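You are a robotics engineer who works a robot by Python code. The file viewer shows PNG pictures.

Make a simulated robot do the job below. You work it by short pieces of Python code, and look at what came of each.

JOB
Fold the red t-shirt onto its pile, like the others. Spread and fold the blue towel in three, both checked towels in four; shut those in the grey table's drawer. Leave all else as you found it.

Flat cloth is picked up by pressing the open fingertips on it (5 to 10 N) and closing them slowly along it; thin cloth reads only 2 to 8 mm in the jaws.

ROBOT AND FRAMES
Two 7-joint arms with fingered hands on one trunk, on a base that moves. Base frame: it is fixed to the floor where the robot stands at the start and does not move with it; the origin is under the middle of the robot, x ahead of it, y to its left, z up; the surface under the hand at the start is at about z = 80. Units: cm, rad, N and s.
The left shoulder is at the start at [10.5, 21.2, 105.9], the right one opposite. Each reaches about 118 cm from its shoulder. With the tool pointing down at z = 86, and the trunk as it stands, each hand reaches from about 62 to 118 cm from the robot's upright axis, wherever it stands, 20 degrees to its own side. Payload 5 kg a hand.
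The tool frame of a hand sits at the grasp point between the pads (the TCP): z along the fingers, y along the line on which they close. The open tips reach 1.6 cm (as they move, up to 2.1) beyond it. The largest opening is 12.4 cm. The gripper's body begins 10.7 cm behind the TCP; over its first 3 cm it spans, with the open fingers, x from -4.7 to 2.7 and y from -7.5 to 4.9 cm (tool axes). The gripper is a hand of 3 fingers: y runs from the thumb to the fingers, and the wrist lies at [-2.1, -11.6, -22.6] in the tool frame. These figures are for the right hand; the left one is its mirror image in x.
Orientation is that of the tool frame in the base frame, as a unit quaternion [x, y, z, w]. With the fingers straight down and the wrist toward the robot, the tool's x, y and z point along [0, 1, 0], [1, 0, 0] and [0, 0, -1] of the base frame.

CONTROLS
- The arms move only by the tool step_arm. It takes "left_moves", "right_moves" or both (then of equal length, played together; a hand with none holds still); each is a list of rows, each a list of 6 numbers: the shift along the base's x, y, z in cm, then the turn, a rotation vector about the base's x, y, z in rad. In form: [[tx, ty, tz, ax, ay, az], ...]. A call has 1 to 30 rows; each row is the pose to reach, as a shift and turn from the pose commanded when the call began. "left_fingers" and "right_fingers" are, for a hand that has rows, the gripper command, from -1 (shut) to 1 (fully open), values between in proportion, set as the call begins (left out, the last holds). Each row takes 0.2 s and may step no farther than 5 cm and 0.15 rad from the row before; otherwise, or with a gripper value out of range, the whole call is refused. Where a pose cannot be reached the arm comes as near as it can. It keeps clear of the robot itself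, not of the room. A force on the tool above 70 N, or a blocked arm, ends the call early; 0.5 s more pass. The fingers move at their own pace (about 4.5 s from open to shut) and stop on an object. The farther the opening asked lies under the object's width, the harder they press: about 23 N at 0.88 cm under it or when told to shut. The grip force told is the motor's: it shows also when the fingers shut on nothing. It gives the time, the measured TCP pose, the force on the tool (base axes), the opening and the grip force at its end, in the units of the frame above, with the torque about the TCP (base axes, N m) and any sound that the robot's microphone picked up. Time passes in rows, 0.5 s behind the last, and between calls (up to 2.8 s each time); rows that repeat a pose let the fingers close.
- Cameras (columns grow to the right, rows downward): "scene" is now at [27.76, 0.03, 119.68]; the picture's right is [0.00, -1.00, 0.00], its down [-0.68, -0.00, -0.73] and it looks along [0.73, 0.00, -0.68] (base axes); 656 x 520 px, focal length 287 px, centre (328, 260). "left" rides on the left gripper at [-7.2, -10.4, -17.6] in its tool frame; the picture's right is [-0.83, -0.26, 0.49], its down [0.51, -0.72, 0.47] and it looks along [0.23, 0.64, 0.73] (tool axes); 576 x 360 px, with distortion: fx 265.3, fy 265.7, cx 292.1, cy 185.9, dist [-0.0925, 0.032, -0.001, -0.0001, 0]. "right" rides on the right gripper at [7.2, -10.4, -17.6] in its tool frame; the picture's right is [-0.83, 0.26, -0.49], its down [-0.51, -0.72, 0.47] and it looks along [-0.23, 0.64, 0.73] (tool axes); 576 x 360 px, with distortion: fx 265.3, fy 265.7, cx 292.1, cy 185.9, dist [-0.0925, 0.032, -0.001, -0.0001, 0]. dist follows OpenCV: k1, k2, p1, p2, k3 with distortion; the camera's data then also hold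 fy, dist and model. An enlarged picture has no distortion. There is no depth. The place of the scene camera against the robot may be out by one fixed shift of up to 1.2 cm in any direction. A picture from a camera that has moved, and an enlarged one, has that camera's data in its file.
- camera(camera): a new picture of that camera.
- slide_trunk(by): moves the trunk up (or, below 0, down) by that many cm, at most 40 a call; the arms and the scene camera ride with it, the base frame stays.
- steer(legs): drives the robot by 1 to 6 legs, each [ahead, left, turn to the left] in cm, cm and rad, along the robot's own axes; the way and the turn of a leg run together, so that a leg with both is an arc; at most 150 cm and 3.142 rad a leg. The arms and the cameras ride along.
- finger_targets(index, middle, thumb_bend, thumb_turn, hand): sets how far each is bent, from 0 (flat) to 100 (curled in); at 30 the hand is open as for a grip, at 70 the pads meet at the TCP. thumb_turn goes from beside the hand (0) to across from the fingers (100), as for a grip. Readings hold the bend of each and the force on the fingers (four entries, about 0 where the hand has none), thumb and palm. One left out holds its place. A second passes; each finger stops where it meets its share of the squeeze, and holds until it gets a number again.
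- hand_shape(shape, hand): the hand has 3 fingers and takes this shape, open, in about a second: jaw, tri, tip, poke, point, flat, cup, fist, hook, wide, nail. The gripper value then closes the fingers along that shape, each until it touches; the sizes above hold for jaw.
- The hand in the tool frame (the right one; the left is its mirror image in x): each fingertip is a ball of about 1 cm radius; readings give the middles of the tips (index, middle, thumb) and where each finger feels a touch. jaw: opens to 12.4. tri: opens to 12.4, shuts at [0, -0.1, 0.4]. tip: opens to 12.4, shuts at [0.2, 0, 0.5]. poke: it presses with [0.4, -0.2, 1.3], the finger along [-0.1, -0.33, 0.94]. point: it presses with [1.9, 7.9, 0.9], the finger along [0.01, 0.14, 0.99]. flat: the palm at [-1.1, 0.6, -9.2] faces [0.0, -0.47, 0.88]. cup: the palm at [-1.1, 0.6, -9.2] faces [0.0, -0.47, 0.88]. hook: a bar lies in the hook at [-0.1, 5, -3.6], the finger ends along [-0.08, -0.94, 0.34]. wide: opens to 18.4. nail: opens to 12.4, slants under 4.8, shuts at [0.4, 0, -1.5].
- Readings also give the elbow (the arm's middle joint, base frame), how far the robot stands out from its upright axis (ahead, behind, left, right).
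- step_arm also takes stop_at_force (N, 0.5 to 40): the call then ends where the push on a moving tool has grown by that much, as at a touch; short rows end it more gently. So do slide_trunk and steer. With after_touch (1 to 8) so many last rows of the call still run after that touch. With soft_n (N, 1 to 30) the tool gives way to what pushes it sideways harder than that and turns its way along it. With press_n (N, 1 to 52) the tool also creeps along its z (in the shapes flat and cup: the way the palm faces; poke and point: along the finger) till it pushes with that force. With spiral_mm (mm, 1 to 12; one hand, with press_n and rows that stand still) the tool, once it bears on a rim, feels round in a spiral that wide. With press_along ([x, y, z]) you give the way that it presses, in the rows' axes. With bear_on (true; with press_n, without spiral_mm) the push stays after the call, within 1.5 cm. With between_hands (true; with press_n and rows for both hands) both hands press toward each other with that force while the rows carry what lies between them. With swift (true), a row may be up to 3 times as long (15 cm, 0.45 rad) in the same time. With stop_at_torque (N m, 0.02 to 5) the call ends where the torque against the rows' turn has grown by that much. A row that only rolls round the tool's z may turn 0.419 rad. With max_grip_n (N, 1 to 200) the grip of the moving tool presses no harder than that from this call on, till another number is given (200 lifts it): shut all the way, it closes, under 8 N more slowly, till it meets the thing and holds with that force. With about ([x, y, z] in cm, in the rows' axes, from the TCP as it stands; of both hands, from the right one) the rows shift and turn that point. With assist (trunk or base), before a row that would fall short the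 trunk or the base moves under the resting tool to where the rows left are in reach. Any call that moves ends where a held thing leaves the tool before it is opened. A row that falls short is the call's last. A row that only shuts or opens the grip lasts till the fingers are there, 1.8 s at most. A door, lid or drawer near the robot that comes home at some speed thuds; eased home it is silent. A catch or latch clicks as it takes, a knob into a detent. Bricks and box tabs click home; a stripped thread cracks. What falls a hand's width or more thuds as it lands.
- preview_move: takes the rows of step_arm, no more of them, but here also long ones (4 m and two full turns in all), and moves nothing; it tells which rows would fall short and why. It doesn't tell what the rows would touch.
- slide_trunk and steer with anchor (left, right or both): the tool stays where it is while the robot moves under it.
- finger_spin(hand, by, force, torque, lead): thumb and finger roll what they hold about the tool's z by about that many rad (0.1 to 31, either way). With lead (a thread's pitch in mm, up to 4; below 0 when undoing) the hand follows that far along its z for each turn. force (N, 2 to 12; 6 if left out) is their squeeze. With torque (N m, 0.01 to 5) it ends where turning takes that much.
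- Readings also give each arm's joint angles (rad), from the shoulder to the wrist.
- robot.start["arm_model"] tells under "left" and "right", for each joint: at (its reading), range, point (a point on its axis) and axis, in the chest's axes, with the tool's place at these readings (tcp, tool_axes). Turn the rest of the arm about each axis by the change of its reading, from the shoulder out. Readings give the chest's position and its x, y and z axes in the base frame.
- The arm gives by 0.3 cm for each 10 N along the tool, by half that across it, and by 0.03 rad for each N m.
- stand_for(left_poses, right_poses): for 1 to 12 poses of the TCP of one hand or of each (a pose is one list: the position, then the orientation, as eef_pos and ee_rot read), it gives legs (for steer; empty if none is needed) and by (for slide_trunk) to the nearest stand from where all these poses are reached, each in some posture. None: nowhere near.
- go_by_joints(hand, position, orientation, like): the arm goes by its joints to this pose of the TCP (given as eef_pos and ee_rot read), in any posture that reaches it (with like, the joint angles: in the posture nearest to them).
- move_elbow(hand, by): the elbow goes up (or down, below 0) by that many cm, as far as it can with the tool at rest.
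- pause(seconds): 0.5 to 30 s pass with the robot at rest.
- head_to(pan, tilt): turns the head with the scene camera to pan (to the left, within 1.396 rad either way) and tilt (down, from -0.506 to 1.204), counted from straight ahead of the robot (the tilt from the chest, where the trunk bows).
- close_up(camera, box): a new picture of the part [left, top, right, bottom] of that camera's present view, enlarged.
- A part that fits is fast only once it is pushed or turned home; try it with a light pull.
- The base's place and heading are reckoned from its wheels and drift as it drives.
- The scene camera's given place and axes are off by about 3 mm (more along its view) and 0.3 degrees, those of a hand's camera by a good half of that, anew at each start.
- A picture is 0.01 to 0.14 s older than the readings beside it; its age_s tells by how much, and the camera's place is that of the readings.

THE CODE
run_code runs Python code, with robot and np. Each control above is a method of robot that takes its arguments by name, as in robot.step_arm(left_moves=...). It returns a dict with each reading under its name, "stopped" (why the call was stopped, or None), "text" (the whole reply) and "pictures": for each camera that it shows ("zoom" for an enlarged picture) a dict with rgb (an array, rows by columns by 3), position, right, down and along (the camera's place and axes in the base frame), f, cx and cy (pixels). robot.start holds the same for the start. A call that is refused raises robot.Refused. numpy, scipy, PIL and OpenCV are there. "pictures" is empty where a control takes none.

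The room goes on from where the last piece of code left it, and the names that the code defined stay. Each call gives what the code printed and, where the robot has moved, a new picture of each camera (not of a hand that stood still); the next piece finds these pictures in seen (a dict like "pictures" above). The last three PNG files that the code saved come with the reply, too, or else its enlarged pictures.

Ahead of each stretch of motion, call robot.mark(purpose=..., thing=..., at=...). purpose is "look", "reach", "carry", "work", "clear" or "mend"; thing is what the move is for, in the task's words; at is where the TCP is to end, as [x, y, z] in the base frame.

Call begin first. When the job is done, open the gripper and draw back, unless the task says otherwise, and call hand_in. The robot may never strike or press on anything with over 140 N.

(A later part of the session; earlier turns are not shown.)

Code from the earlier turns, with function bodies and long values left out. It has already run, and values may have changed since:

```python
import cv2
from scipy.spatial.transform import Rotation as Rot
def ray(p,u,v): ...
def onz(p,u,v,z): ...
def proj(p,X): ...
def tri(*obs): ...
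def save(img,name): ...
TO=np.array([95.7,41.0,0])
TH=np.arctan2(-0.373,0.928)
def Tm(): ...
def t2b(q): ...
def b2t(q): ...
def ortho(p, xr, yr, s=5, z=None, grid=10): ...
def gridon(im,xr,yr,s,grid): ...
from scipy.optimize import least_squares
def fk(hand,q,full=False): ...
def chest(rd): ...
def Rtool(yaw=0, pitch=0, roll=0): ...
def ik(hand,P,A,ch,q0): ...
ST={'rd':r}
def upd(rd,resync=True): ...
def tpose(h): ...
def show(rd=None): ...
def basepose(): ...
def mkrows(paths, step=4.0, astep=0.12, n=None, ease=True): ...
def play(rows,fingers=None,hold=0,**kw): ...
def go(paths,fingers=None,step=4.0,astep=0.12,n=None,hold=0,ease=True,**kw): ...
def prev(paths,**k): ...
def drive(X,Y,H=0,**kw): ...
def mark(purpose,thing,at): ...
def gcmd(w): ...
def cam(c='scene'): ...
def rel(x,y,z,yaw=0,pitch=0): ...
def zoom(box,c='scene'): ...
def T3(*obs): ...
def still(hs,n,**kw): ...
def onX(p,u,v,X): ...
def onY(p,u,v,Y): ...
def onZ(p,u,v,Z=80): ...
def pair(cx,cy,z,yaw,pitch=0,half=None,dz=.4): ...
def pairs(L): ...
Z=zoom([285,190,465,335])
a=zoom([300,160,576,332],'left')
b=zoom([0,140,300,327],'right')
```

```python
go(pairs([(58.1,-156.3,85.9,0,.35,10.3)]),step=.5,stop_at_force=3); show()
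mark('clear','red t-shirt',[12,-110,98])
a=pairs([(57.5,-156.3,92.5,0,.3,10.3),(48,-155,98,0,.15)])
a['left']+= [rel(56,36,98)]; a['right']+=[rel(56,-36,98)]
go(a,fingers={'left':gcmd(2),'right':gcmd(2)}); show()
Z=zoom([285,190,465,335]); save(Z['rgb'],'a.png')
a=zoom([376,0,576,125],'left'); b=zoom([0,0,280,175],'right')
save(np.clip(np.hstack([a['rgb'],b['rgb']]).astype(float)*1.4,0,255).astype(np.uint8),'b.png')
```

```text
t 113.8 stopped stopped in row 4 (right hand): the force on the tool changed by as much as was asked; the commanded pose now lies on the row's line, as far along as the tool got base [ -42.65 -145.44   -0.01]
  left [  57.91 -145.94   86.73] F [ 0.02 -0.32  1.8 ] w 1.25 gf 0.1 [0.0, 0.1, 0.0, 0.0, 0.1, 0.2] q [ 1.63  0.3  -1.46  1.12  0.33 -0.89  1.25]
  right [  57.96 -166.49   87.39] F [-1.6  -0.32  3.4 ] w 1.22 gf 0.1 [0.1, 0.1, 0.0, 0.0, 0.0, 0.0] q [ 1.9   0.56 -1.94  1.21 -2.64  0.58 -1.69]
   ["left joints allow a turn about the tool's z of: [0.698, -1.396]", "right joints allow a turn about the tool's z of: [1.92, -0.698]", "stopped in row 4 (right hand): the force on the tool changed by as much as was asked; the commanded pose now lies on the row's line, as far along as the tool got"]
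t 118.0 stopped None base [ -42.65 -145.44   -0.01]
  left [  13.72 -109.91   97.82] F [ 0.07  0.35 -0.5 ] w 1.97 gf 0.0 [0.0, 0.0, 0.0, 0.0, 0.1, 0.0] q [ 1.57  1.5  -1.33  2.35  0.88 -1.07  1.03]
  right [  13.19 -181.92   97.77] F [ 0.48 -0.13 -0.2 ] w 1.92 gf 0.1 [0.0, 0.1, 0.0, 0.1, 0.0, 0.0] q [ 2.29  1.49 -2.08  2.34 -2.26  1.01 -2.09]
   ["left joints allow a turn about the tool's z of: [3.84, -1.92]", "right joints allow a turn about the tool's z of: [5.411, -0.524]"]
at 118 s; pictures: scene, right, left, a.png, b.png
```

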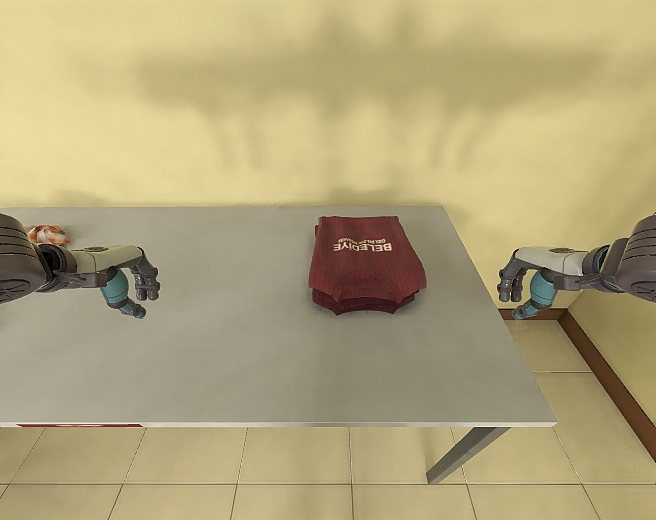

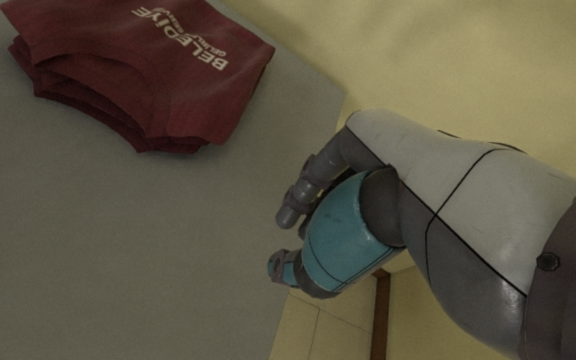

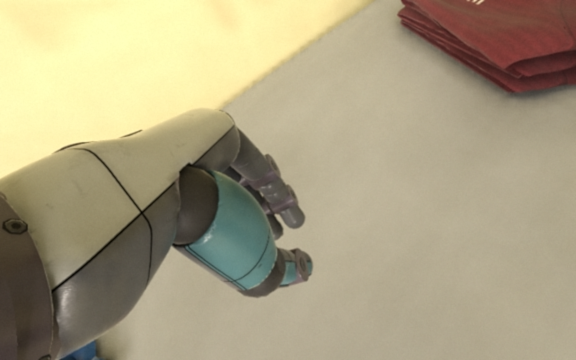

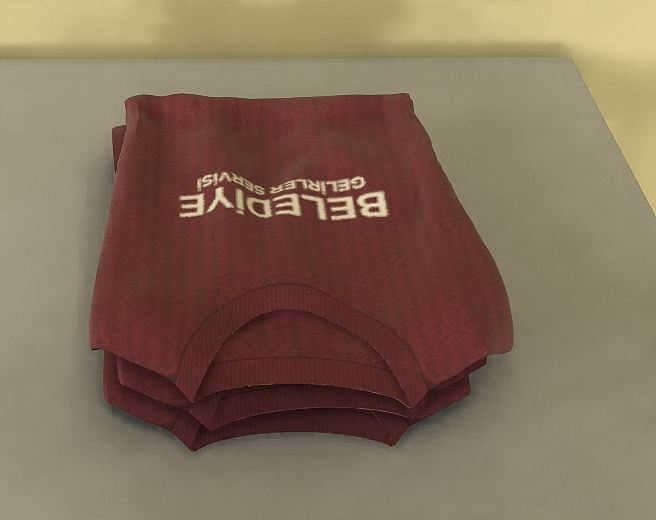

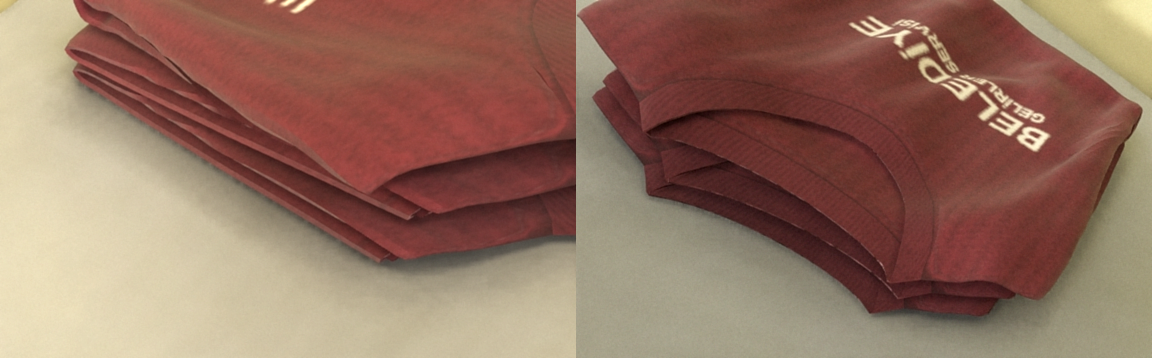

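```python
mark('reach','blue towel',[9,-32,98])
drive(-48,-68,0)
upd(robot.head_to(pan=0.2,tilt=0.8)); show()
S=cam(); save(ortho(S,(-15,85),(-150,10),s=6),'a.png')
def box(p,Q,m=0):
    uv=proj(p,t2b(Q)); lo=uv.min(0)-m; hi=uv.max(0)+m
    H,Wd=p['rgb'].shape[:2]; c=(lo+hi)/2; w=max(hi[0]-lo[0],(hi[1]-lo[1])*Wd/H); w=min(w,Wd); hh=w*H/Wd
    c[0]=np.clip(c[0],w/2,Wd-w/2); c[1]=np.clip(c[1],hh/2,H-hh/2)
    return [c[0]-w/2,c[1]-hh/2,c[0]+w/2,c[1]+hh/2]
def zat(xr,yr,zr=(80,86),c='scene'):
    p=cam(c); return zoom(box(p,[[x,y,z] for x in xr for y in yr for z in zr]),c)
Zb=zat((0,28),(-62,-36)); save(Zb['rgb'],'b.png')
```

```text
t 126.1 stopped None base [-47.92 -68.73  -0.02]
  left [  9.53 -34.07  97.89] F [ 0.11 -0.28  0.  ] w 1.97 gf 0.1 [0.0, 0.0, 0.0, 0.0, 0.0, 0.0] q [ 1.57  1.5  -1.33  2.34  0.88 -1.07  1.02]
  right [   7.85 -106.06   97.79] F [ 0.09  0.04 -0.1 ] w 1.92 gf 0.1 [0.1, 0.0, 0.0, 0.1, 0.0, 0.0] q [ 2.29  1.49 -2.08  2.34 -2.26  1.01 -2.09]
at 126 s; pictures: scene, right, left, a.png, b.png
```

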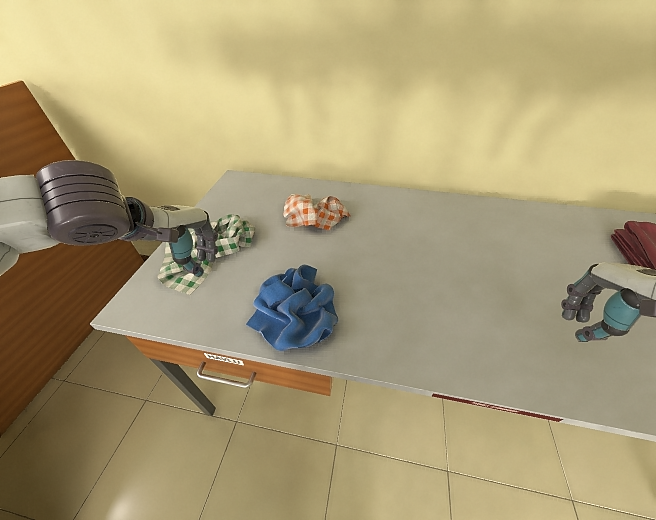

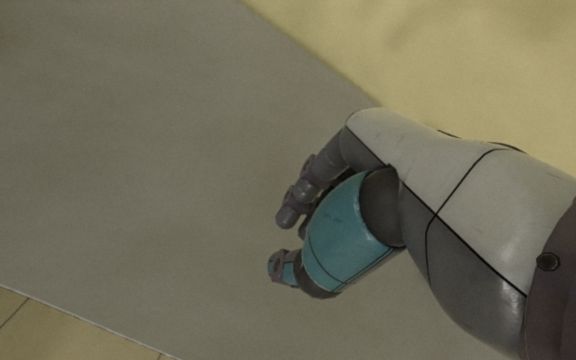

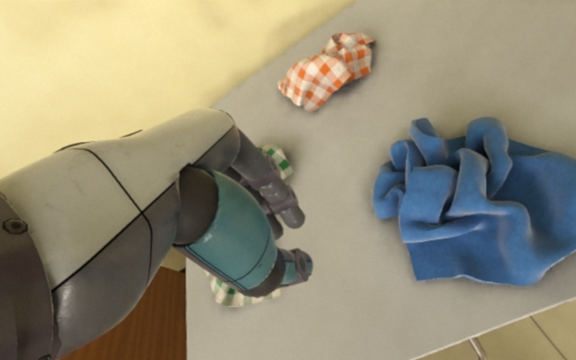

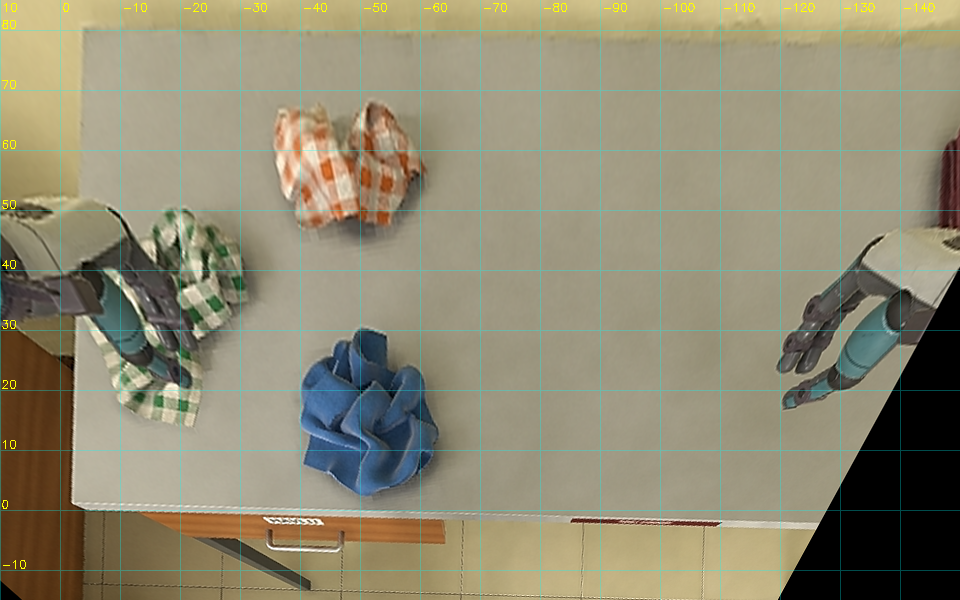

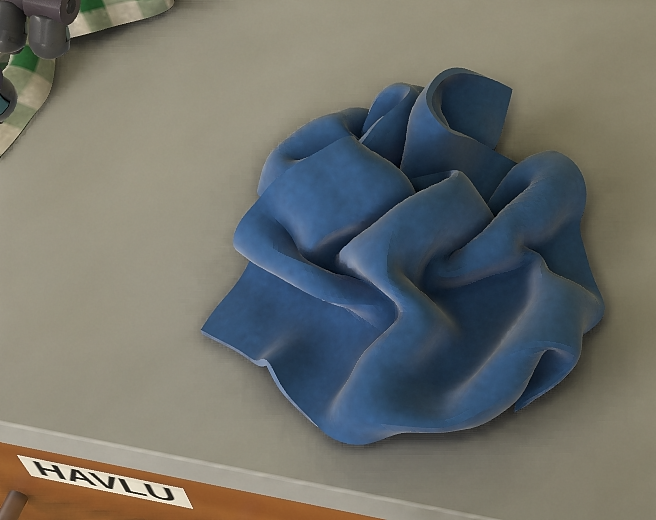

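```python
def refit(p,obs):
    # obs: [(u,v,X,Y or None)] points on the table top
    global TO,TH
    B=np.array([onz(p,u,v,80)[:2] for u,v,_,_ in obs])
    def f(a):
        c,s=np.cos(a[2]),np.sin(a[2]); q=(B-a[:2])@np.array([[c,-s],[s,c]]); e=[]
        for k,(u,v,X,Y) in enumerate(obs):
            if X is not None: e.append(q[k,0]-X)
            if Y is not None: e.append(q[k,1]-Y)
        return e
    s=least_squares(f,[TO[0],TO[1],TH]); print('refit',s.x-[TO[0],TO[1],TH],'res',s.fun)
    TO=np.array([s.x[0],s.x[1],0]); TH=s.x[2]
refit(S,[(91,323.5,-2.2,None),(433,393.3,-2.2,-83.85),(562,418,-2.2,-108.6),(650,435,-2.2,None)])
print(onZ(S,91,323.5),onZ(S,227,170),basepose())
ZL=zoom([360,105,576,295],'left'); 
save(cv2.resize(ZL['rgb'],None,fx=1.6,fy=1.6,interpolation=cv2.INTER_CUBIC),'a.png')
save(cv2.resize(np.clip(Zb['rgb'][40:470,180:630].astype(float)*1.4,0,255).astype(np.uint8),None,fx=2,fy=2,interpolation=cv2.INTER_CUBIC),'b.png')
```

```text
refit [ 2.54 -2.8  -0.03] res [ 0.07 -0.22  0.03  0.02 -0.03  0.13]
[-2.13 -0.75 80.  ] [76.65 -0.12 80.  ] [-49.4  -68.5    0.01]
at 126 s; pictures: a.png, b.png
```

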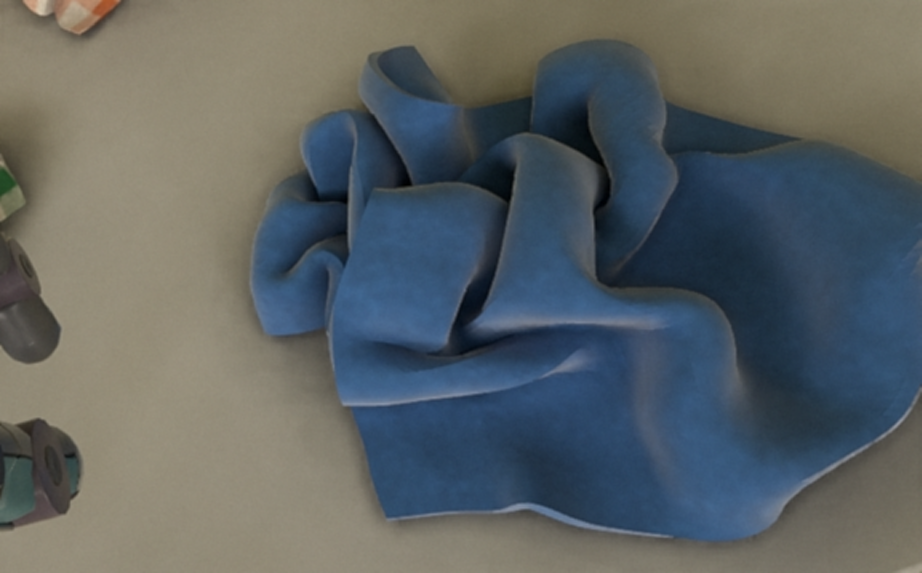

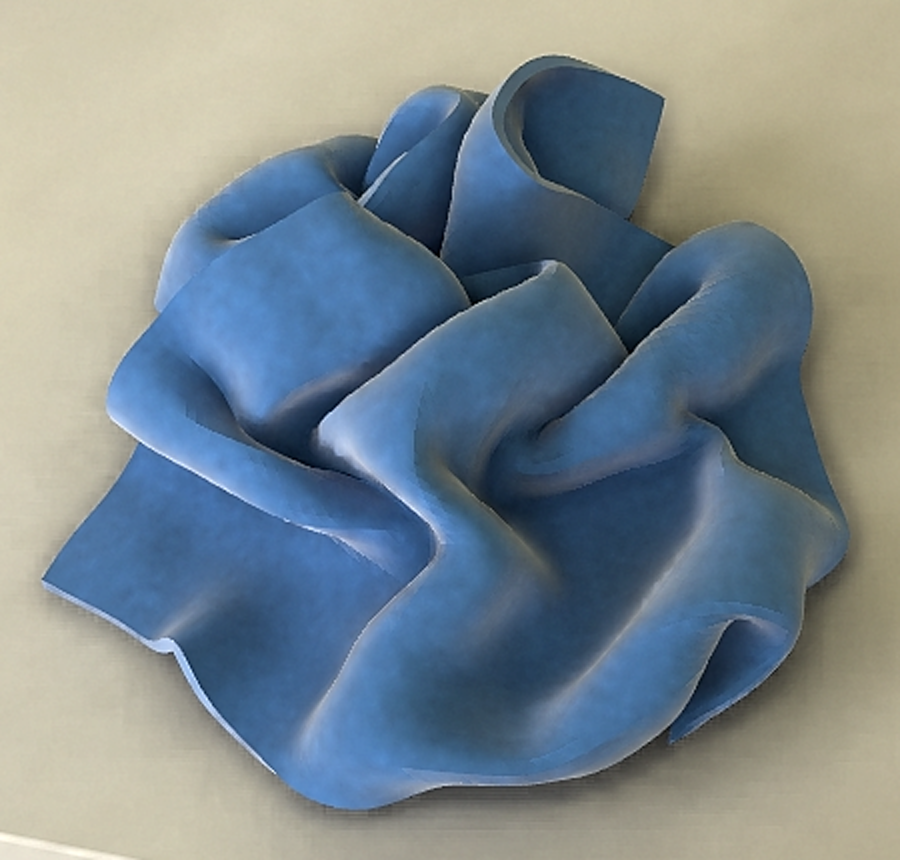

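```python
print('A',T3((Zb,202,330),(ZL,387/1.6,519/1.6)),onZ(Zb,202,330,80.5),onZ(ZL,387/1.6,519/1.6,80.5))
print('edges',onZ(Zb,250,355,80.6),onZ(Zb,248,262,80.6),onZ(Zb,318,428,80.6),'B',onZ(Zb,516,411,80.5))
print('fold',T3((Zb,235,243),(ZL,342/1.6,404/1.6)),'C',T3((Zb,511,89),(ZL,415/1.6,46/1.6)))
save(ortho(Zb,(-3,28),(-63,-33),s=22,z=80.5,grid=5),'a.png')
```

```text
A (array([  4.33, -39.3 ,  81.24]), array([0.38, 0.38])) [  5.06 -39.17  80.5 ] [  4.18 -39.07  80.5 ]
edges [  4.03 -42.47  80.6 ] [  9.88 -40.07  80.6 ] [  0.61 -47.63  80.6 ] B [  3.72 -57.73  80.5 ]
fold (array([  8.38, -40.15,  83.97]), array([0.49, 0.49])) C (array([ 24.17, -52.62,  82.29]), array([0.61, 0.61]))
at 126 s; pictures: a.png
```

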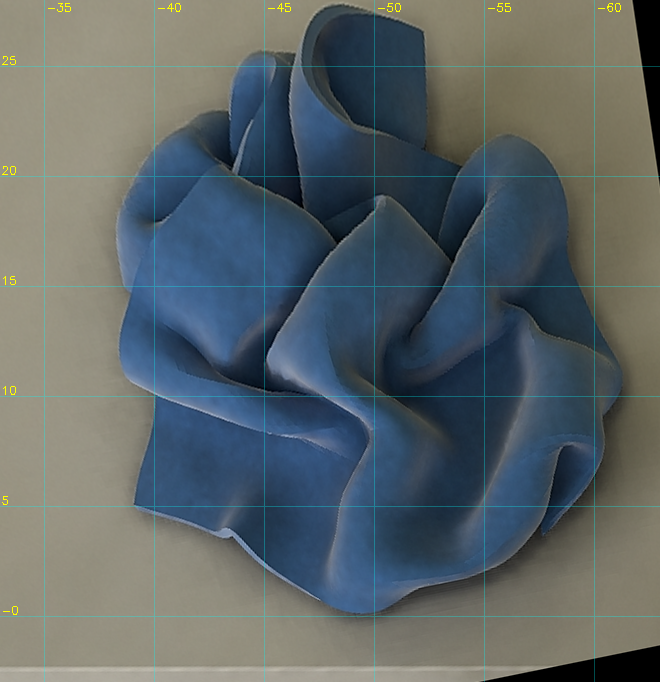

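```python
RA=Rtool(np.radians(-100))
mark('reach','blue towel',[5,-43.2,82])
pp={'left':[([5,-42.5,90],Rtool(np.radians(-92))),([5,-43.2,85],RA)]}
prev(pp); go(pp,fingers={'left':gcmd(3.6)},astep=.14); show()
def tips(h,rd=None):
    rd=rd or ST['rd']; R=Rot.from_quat(rd[h+'_ee_rot']).as_matrix()
    return b2t(np.array(rd[h+'_fingertips'])@R.T+rd[h+'_eef_pos'])
def marks(p,Q,col=(255,0,255),img=None):
    im=(p['rgb'] if img is None else img).copy()
    for u,v in proj(p,t2b(Q)): cv2.circle(im,(int(round(u)),int(round(v))),4,col,1)
    return im
T=tips('left'); print(T); T[:,2]=80.5
z1=zat((-2,12),(-52,-35)); z2=zoom([200,170,460,332],'left')
save(marks(z1,T),'a.png'); save(marks(z2,T),'b.png')
```

```text
16 rows; every row is in reach
left fingertips at the last pose, as now bent (base frame): [[83.9, -4.6, 84.5], [85.7, -5.9, 84.5], [86.7, -1.7, 84.6]]
t 129.4 stopped None base [-49.4  -68.5    0.01]
  left [  4.98 -43.24  85.04] F [ 0.13 -0.05 -0.1 ] w 3.43 gf 0.1 [0.0, 0.0, 0.0, 0.0, 0.1, 0.0] q [ 1.48  1.18 -1.4   1.95  1.89 -1.04 -1.19]
  right [   7.41 -104.23   97.81] F [ 0.04 -0.09 -0.1 ] w 1.92 gf 0.1 [0.1, 0.0, 0.0, 0.0, 0.0, 0.0] q [ 2.29  1.49 -2.08  2.34 -2.26  1.01 -2.09]
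   ["left joints allow a turn about the tool's z of: [2.443, -3.316]"]
[[  3.71 -45.92  84.54]
 [  6.05 -46.25  84.49]
 [  5.49 -40.33  84.6 ]]
at 129 s; pictures: scene, left, a.png, b.png
```

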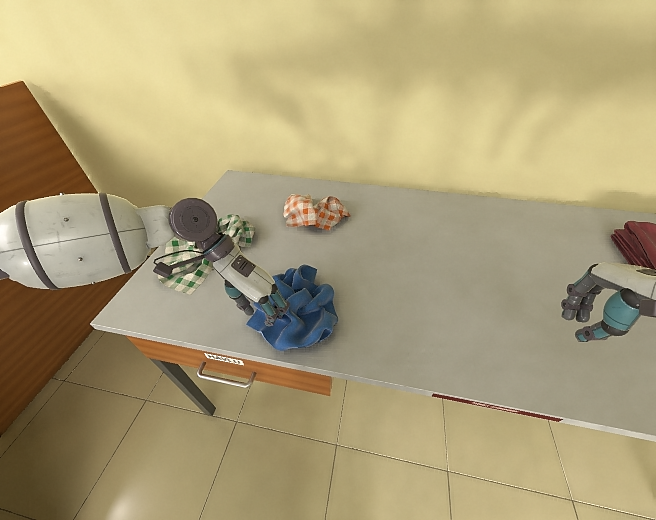

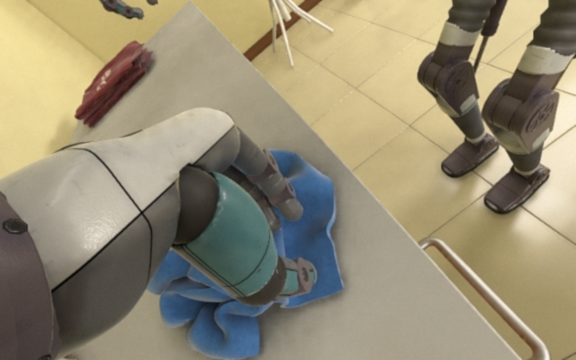

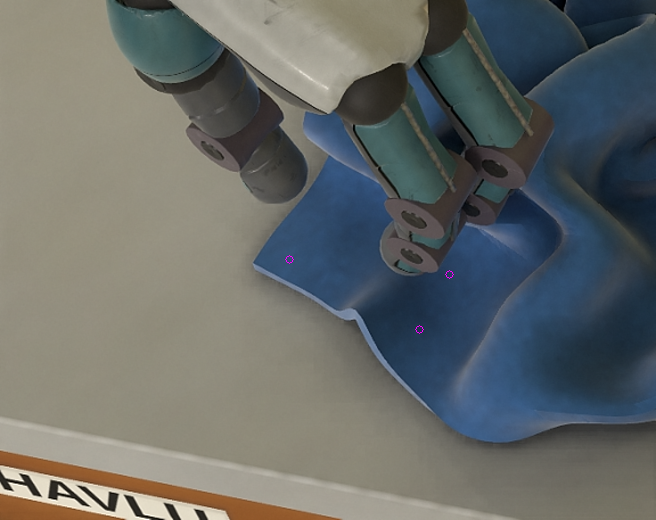

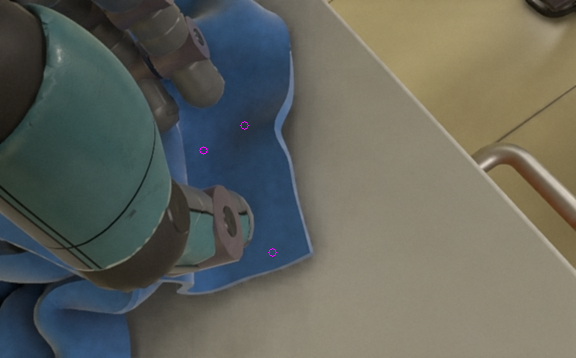

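```python
def pinch(hs,pn=7,n1=5,n2=9):
    a=still(hs,n1,press_n=pn); z=[round(tpose(h)[2],2) for h in hs]
    a=still(hs,n2,press_n=pn,fingers=-1); print('pinch z',z,'w',[a[h+'_grip_width'] for h in hs]); return a
go({'left':[([4.9,-43.2,82.8],RA)]},step=2)
mark('work','blue towel',[4.9,-43.2,82])
pinch(['left'])
save(zoom([200,170,460,332],'left')['rgb'],'a.png')
pp={'left':[([5.5,-44,88],RA),([12,-50,105],Rtool(np.radians(-90))),([20,-60,128],Rtool(np.radians(-80)))]}
prev(pp)
```

```text
pinch z [np.float64(81.88)] w [0.0]
14 rows; every row is in reach
left fingertips at the last pose, as now bent (base frame): [[91.7, -25.3, 127.2], [93.9, -26.1, 127.4], [93.0, -23.8, 127.4]]
at 135 s; pictures: scene, left, a.png
```

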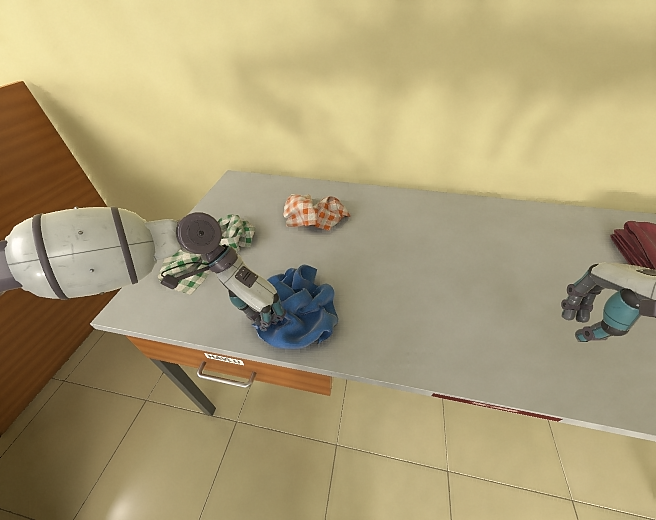

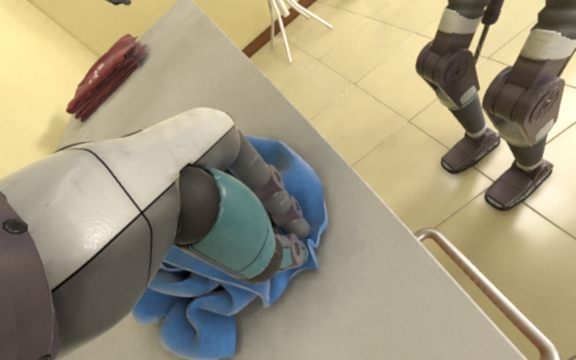

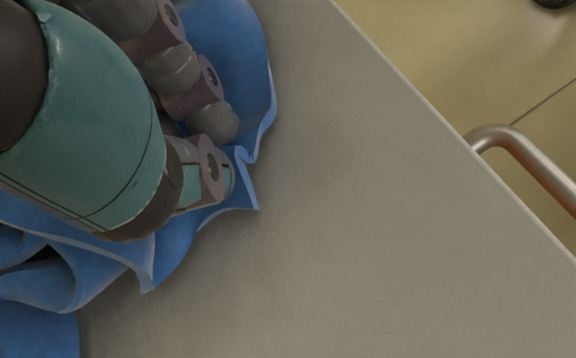

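```python
mark('work','blue towel',[22,-62,130])
pp={'left':[([5.5,-44,88],RA),([12,-50,105],Rtool(np.radians(-90))),([22,-62,130],Rtool(np.radians(-80)))]}
go(pp,step=3); upd(robot.head_to(pan=0,tilt=0.65)); show()
S=cam(); save(zoom([200,100,460,370])['rgb'],'a.png')
```

```text
t 141.2 stopped None base [-49.4  -68.5    0.01]
  left [ 22.01 -61.92 129.68] F [ 0.12 -0.28 -0.6 ] w 0.0 gf 23.3 [0.1, 0.0, 0.1, 0.0, 0.0, 0.0] q [ 2.12  0.68 -1.22  1.59  1.95 -1.41 -0.41]
  right [   7.41 -104.25   97.79] F [-0.04  0.09 -0.1 ] w 1.92 gf 0.0 [0.0, 0.0, 0.0, 0.0, 0.0, 0.0] q [ 2.29  1.49 -2.08  2.34 -2.26  1.01 -2.09]
at 142 s; pictures: scene, left, a.png
```

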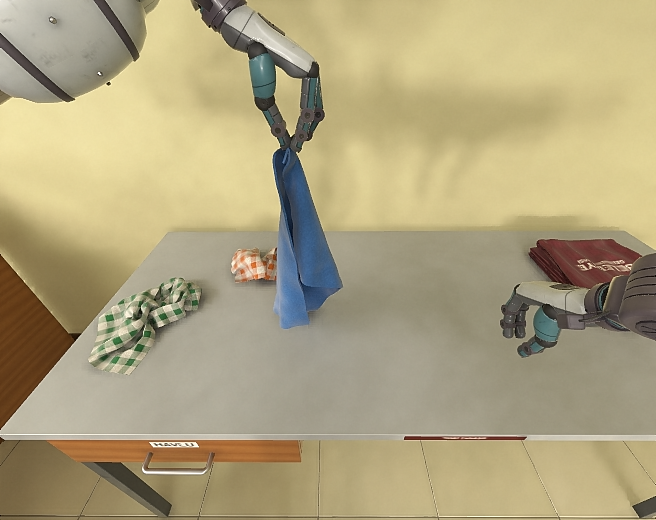

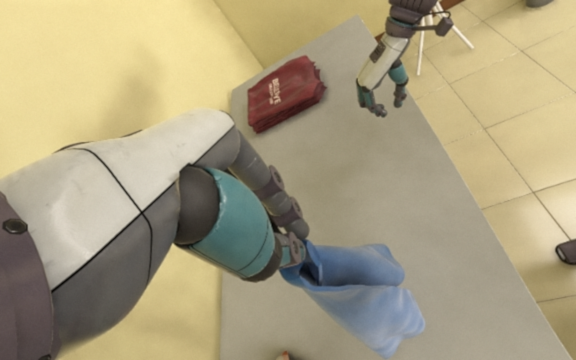

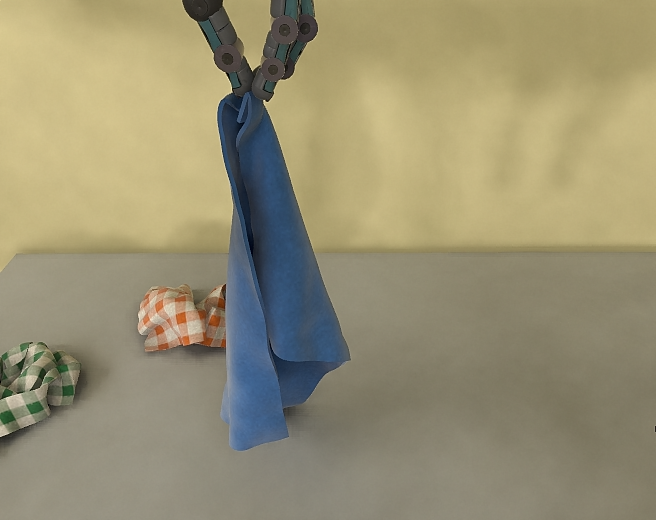

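```python
def br(p,g=1.3): return np.clip(p['rgb'].astype(float)*g,0,255).astype(np.uint8)
Za=zoom([250,130,350,230]); Zb=zoom([255,230,365,340]); 
save(np.hstack([br(Za),br(Zb)]),'a.png')
ZL=zoom([270,220,450,360],'left'); Rr=cam('right')
save(np.hstack([br(ZL,1.1),br(Rr)[:358]]),'b.png')
```

```text
at 146 s; pictures: a.png, b.png
```

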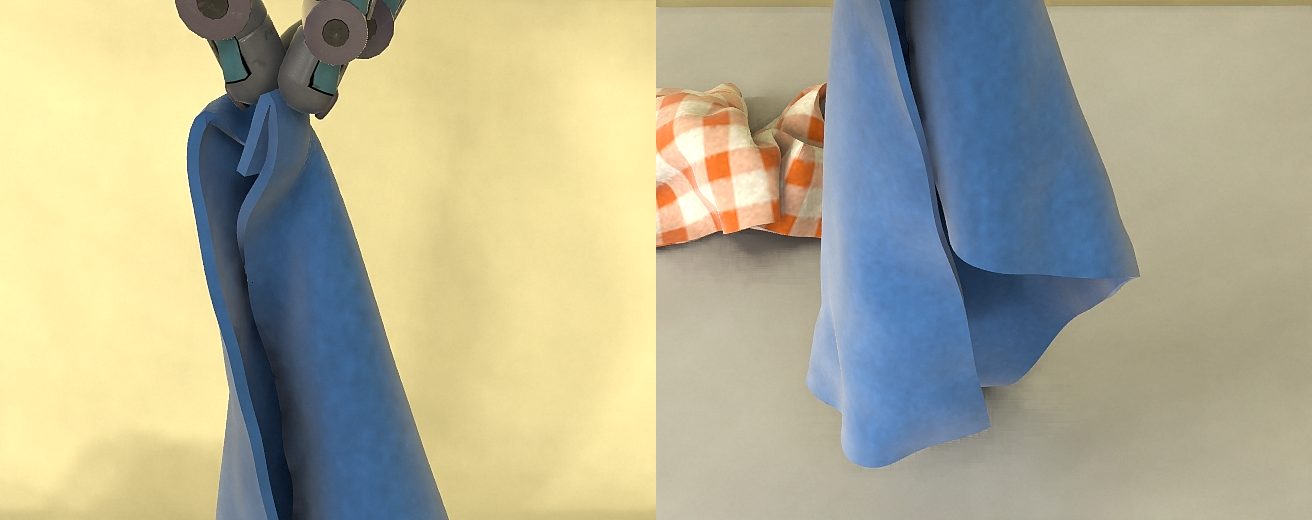

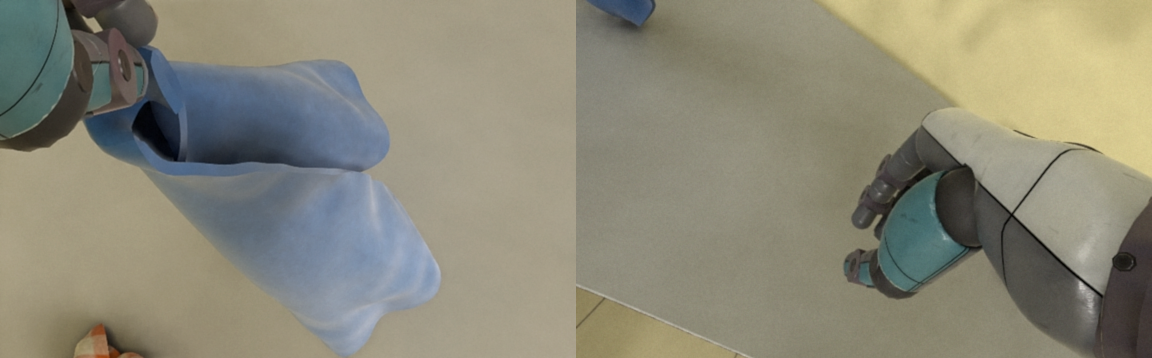

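```python
ZR=zoom([0,0,120,75],'right')
ZL2=zoom([360,235,440,360],'left')
def epi(p,u,v,q,img,col=(255,0,255),zs=range(80,126,5)):
    o,d=ray(p,u,v); 
    pts=np.array([o+d*(z-o[2])/d[2] for z in zs]); uv=proj(q,pts)
    for (a,b),z in zip(uv,zs):
        if abs(a)<3000 and abs(b)<3000:
            cv2.circle(img,(int(a),int(b)),2,col,-1); cv2.putText(img,str(z),(int(a)+3,int(b)),0,.35,col,1)
    return img
a=epi(Zb,333,428,ZL2,br(ZL2,1.1),zs=range(82,100,2)); a=epi(Zb,482,277,ZL2,a,(255,255,0),zs=range(90,110,2)); a=epi(Zb,200,466,ZL2,a,(0,255,0),zs=range(82,100,2))
b=epi(Zb,333,428,ZR,br(ZR,1.5),zs=range(80,96,1)); b=epi(Zb,340,385,ZR,b,(255,255,0),zs=range(78,96,1))
save(np.hstack([a[:358],b[:358]]),'a.png')
```

```text
at 148 s; pictures: a.png
```

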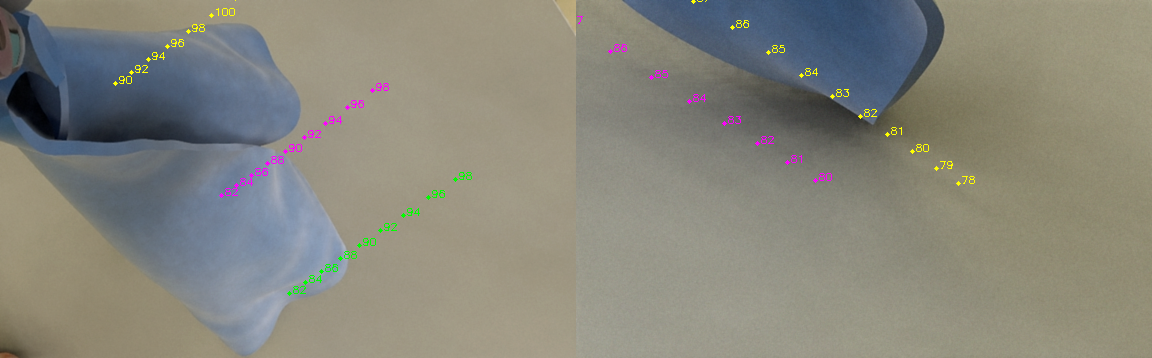

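```python
print('D',T3((Zb,333,428),(ZL2,281,155)),'left fold',T3((Zb,200,466),(ZL2,345,262)),'C',T3((Zb,340,385),(ZR,297,123)))
print('right lobe',onZ(Zb,482,277,98.5),T3((Zb,482,277),(ZL2,245,25)),T3((Zb,340,273),(ZL2,298,112)))
print('edge AD',T3((Zb,300,285),(ZL2,230,143)), 'top', T3((Za,192,130),(ZL,137,130)))
Rg=Rtool(0,0,np.pi/2); print(Rg)
for RR,nm in((Rtool(0,0,np.pi/2),'90'),(Rtool(0,0,1.2),'70')):
    prev({'right':[([14,-82,100],Rtool(0,0,.9)),([15,-64,100],RR)]})
```

```text
D (array([ 19.72, -64.12,  89.46]), array([0.01, 0.01])) left fold (array([ 18.24, -57.15,  88.17]), array([0.14, 0.14])) C (array([ 29.99, -63.78,  81.6 ]), array([0.02, 0.02]))
right lobe [ 21.47 -71.65  98.5 ] (array([ 18.08, -70.68, 101.13]), array([0.84, 0.84])) (array([ 16.75, -64.32, 102.7 ]), array([0.79, 0.79]))
edge AD (array([ 21.22, -63.24,  98.48]), array([0.52, 0.52])) top (array([ 21.75, -59.32, 128.81]), array([0.16, 0.16]))
[[ 0.  1.  0.]
 [ 0.  0.  1.]
 [ 1.  0. -0.]]
15 rows; every row is in reach
right fingertips at the last pose, as now bent (base frame): [[88.4, -26.8, 100.8], [88.5, -26.8, 98.4], [84.7, -25.3, 100.0]]
14 rows; every row is in reach
right fingertips at the last pose, as now bent (base frame): [[88.5, -26.5, 100.6], [88.2, -27.4, 98.3], [84.7, -25.3, 99.9]]
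at 148 s; pictures: scene
```

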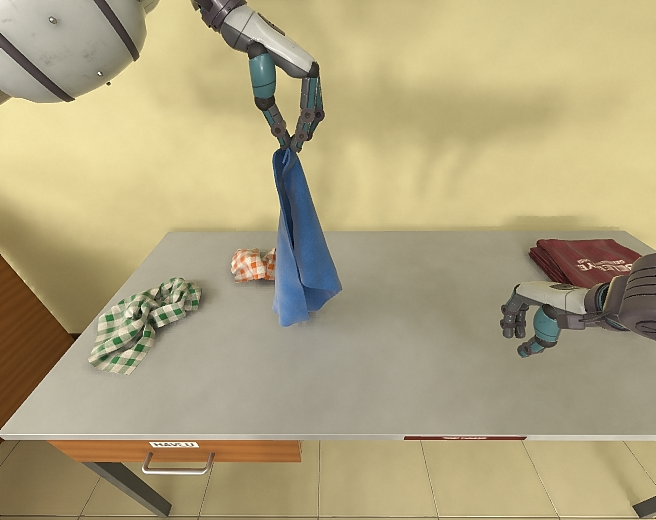

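```python
Rg=Rtool(0,0,np.radians(77)); RL=Rtool(np.radians(-80))
pp={'left':[([22,-62,132.5],RL),([22,-62,134],RL)],'right':[([16,-85,100],Rtool(0,0,.9)),([19.5,-70.5,97.6],Rg)]}
prev(pp)
mark('reach','blue towel',[19.5,-62,95.8])
go(pp,fingers={'right':gcmd(6)}); show()
Zb=zoom([255,215,375,330]); ZR=zoom([130,100,400,330],'right')
save(np.hstack([br(Zb)[:358],br(ZR,1.5)]),'a.png')
```

```text
13 rows; every row is in reach
left fingertips at the last pose, as now bent (base frame): [[92.7, -27.9, 133.5], [94.9, -28.7, 133.7], [94.1, -26.7, 133.7]]
right fingertips at the last pose, as now bent (base frame): [[90.0, -34.4, 98.3], [89.9, -34.9, 95.9], [86.2, -33.0, 97.5]]
t 151.5 stopped None base [-49.4  -68.5    0.01]
  left [ 21.99 -62.07 134.03] F [ 0.3 -0.2 -0.9] w 0.0 gf 23.0 [0.1, 0.1, 0.0, 0.0, 0.1, 0.0] q [ 2.16  0.65 -1.19  1.54  1.97 -1.46 -0.4 ]
  right [ 19.52 -70.58  97.64] F [ 0.46 -0.56  1.9 ] w 5.71 gf 0.0 [0.1, 0.1, 0.0, 0.1, 0.0, 0.1] q [ 1.23  0.96 -1.23  1.96 -2.56  0.07 -1.21]
   ["left joints allow a turn about the tool's z of: [1.571, -3.84]", "right joints allow a turn about the tool's z of: [6.283, -2.443]"]
at 152 s; pictures: scene, right, left, a.png
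```

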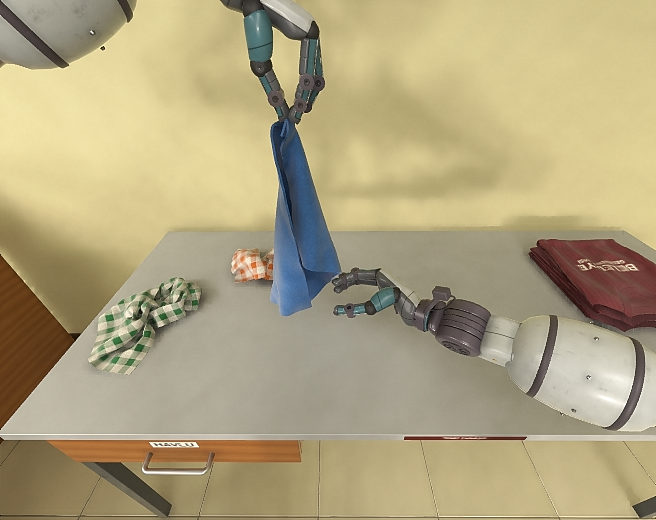

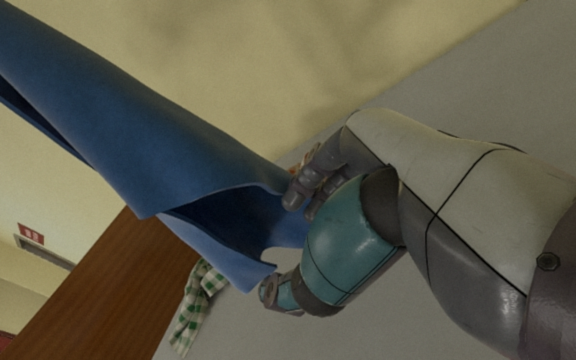

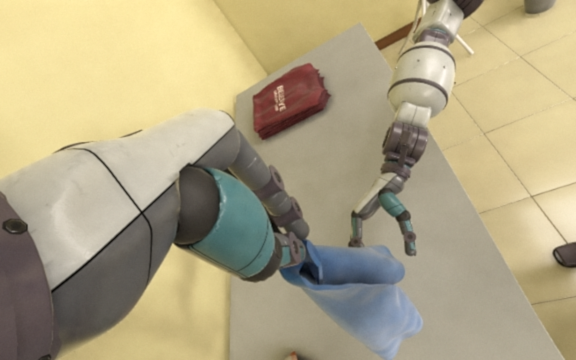

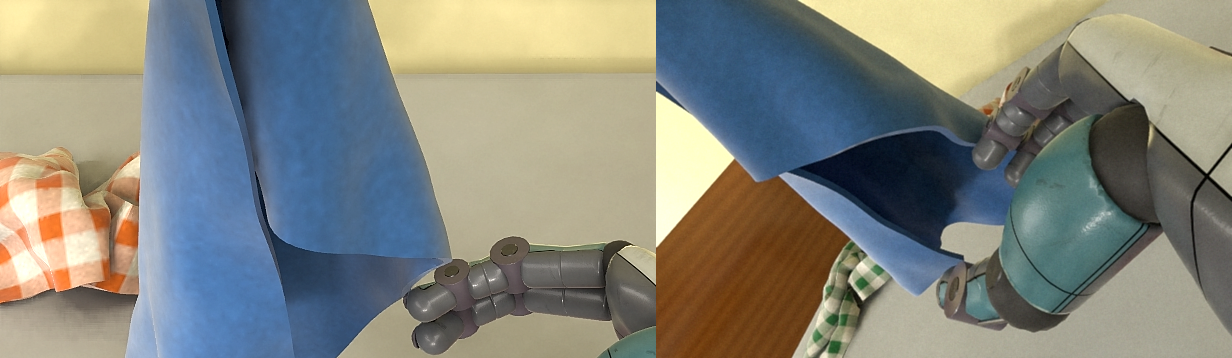

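```python
S=cam(); Zb=zoom([265,265,345,328]); ZR=zoom([200,210,320,300],'right')
print('D',T3((S,311,306),(seen['right'],277,266)),'fold',T3((S,285,316),(seen['right'],247,294)))
def toolpts(h,P,R,w):
    sx=-1 if h=='left' else 1
    return np.array([[.8*sx,w/2+1,.5],[-1.55*sx,w/2+1,.5],[0,-w/2-1,.4]])@R.T+np.array(P)
Q=np.vstack([toolpts('right',[19.5,-62,95.8],Rg,0),toolpts('right',[19.5,-62,95.8],Rg,6)])
save(np.hstack([marks(Zb,Q,img=br(Zb))[:358],marks(ZR,Q,img=br(ZR,1.5))[:358]]),'a.png')
```

```text
D (array([ 20.14, -64.26,  94.03]), array([0.05, 0.05])) fold (array([ 18.08, -58.25,  92.81]), array([0.07, 0.07]))
at 153 s; pictures: a.png
```

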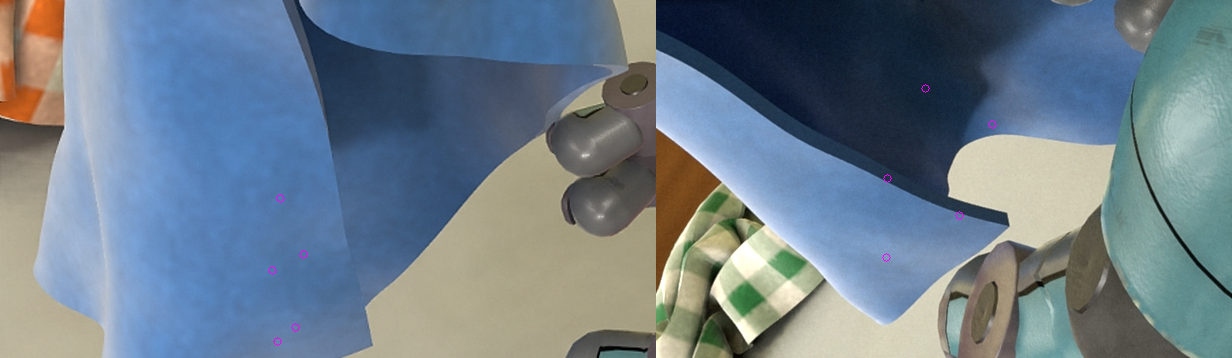

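```python
go({'right':[([19.5,-62.0,96.1],Rg)]},step=2.5)
mark('work','blue towel',[19.5,-62,96.1])
still(['right'],9,fingers=-1); show()
Zb=zoom([250,240,390,350]); ZR=zoom([180,170,380,320],'right')
save(np.hstack([br(Zb)[:358],br(ZR,1.5)[:358]]),'a.png')
```

```text
t 159.1 stopped None base [-49.4  -68.5    0.01]
  left [ 22.   -62.04 133.99] F [ 0.38 -0.38 -0.8 ] w 0.0 gf 23.1 [0.1, 0.0, 0.0, 0.0, 0.1, 0.1] q [ 2.16  0.65 -1.19  1.54  1.97 -1.46 -0.4 ]
  right [ 19.46 -62.05  96.1 ] F [ 0.37 -0.6   1.7 ] w 0.0 gf 22.8 [0.0, 0.0, 0.0, 0.0, 0.0, 0.0] q [ 1.06  0.74 -1.03  1.93 -2.5   0.25 -1.43]
   ["right joints allow a turn about the tool's z of: [6.283, -2.443]"]
at 160 s; pictures: scene, right, a.png
```

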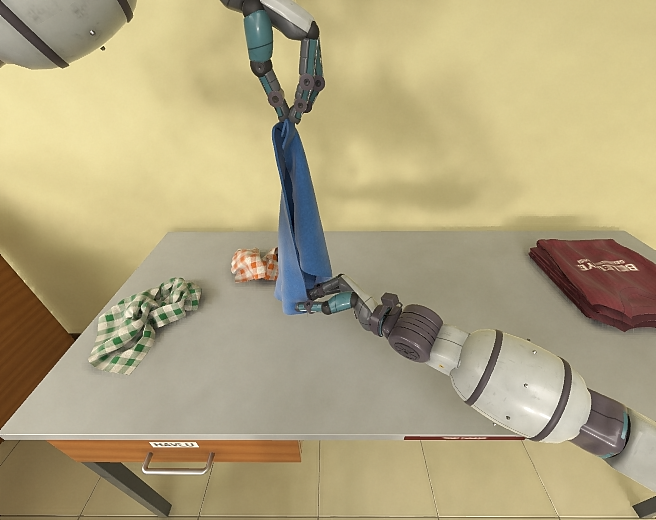

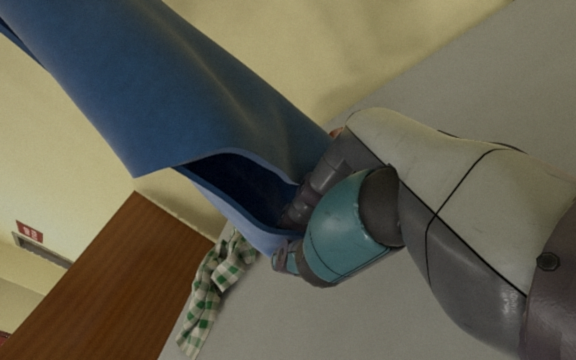

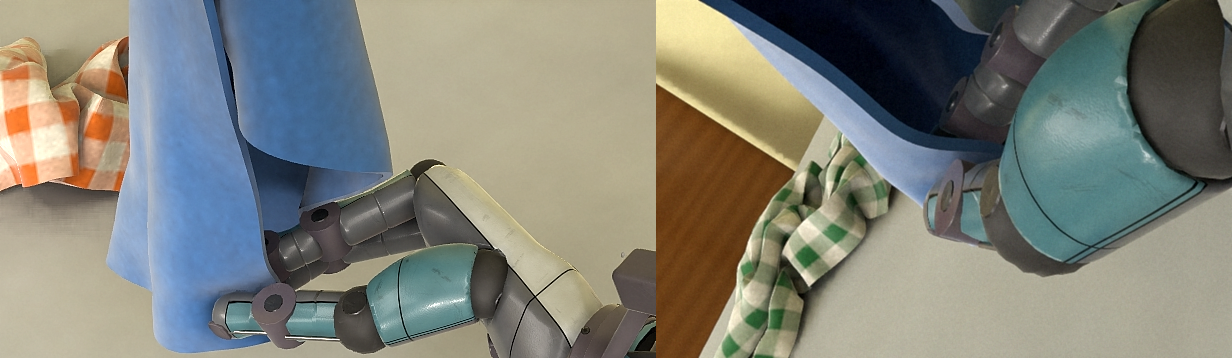

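```python
pp={'left':[([22,-62,132],RL),([21,-62,127],Rtool(np.radians(-88))),([18,-64,118],Rtool(np.radians(-95)))],
    'right':[([12,-72,100],Rtool(0,0,1.15)),([13,-89,109],Rtool(0,0,.8)),([21,-100,118],Rtool(0.1,0,.45))]}
prev(pp,step=3.2)
mark('work','blue towel',[21,-100,118])
go(pp,step=3.2); show()
save(br(zat((10,25),(-104,-58),(84,124))),'a.png')
```

```text
17 rows; every row is in reach
left fingertips at the last pose, as now bent (base frame): [[88.2, -27.9, 117.5], [90.1, -29.2, 117.7], [89.8, -27.0, 117.7]]
right fingertips at the last pose, as now bent (base frame): [[78.3, -61.2, 117.9], [77.6, -63.1, 116.9], [76.3, -61.3, 117.5]]
t 164.0 stopped None base [-49.4  -68.5    0.01]
  left [ 18.   -63.94 117.96] F [ 0.18 -0.91 -0.2 ] w 0.0 gf 23.0 [0.0, 0.1, 0.0, 0.0, 0.0, 0.0] q [ 1.94  0.7  -1.23  1.72  1.96 -1.35 -0.63]
  right [ 21.06 -99.98 117.94] F [0.72 0.86 0.1 ] w 0.0 gf 23.0 [0.1, 0.0, 0.0, 0.1, 0.1, 0.1] q [ 1.67  1.27 -0.98  1.91 -1.56  1.1  -2.47]
   ["left joints allow a turn about the tool's z of: [2.443, -3.84]", "right joints allow a turn about the tool's z of: [5.934, -0.349]"]
at 165 s; pictures: scene, right, left, a.png
```

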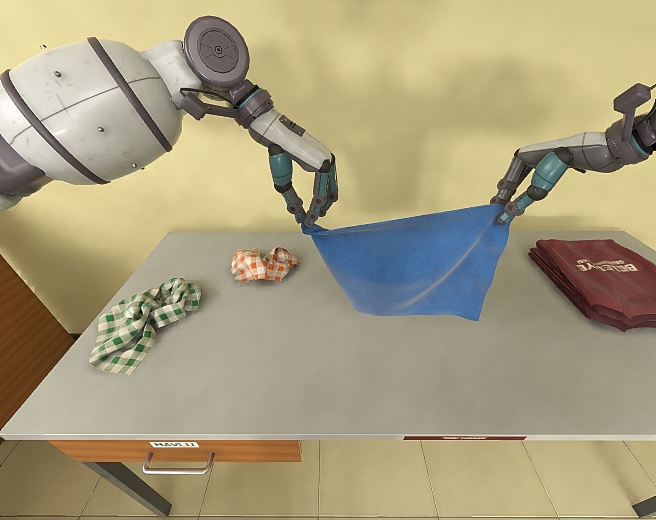

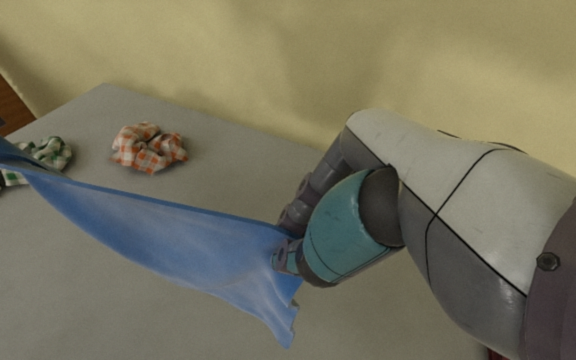

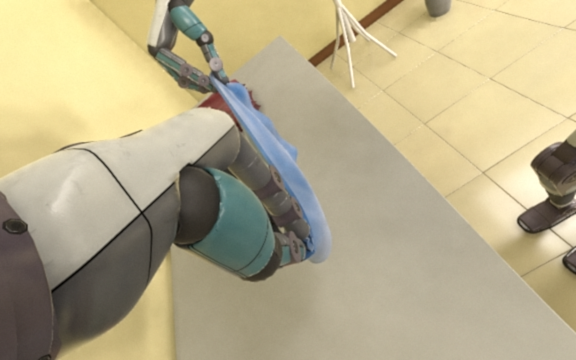

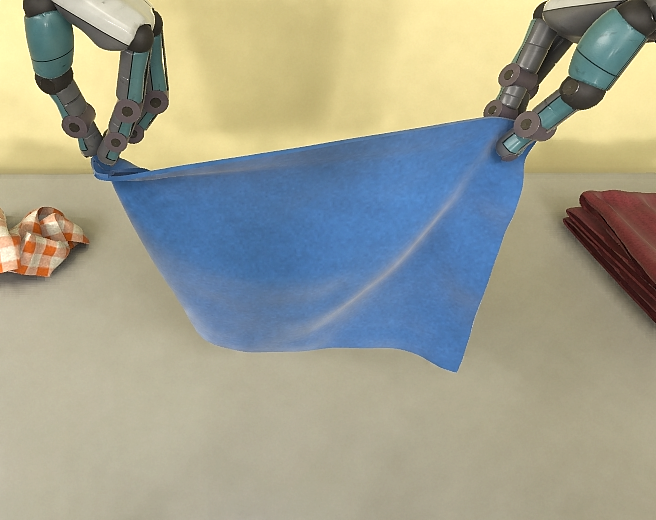

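```python
a=zoom([285,205,355,260]); b=zoom([265,200,365,280],'left'); c=zoom([0,115,100,200],'right')
save(np.hstack([br(a)[80:438],br(b,1.1),br(c,1.5)]),'a.png')
```

```text
at 167 s; pictures: a.png
```

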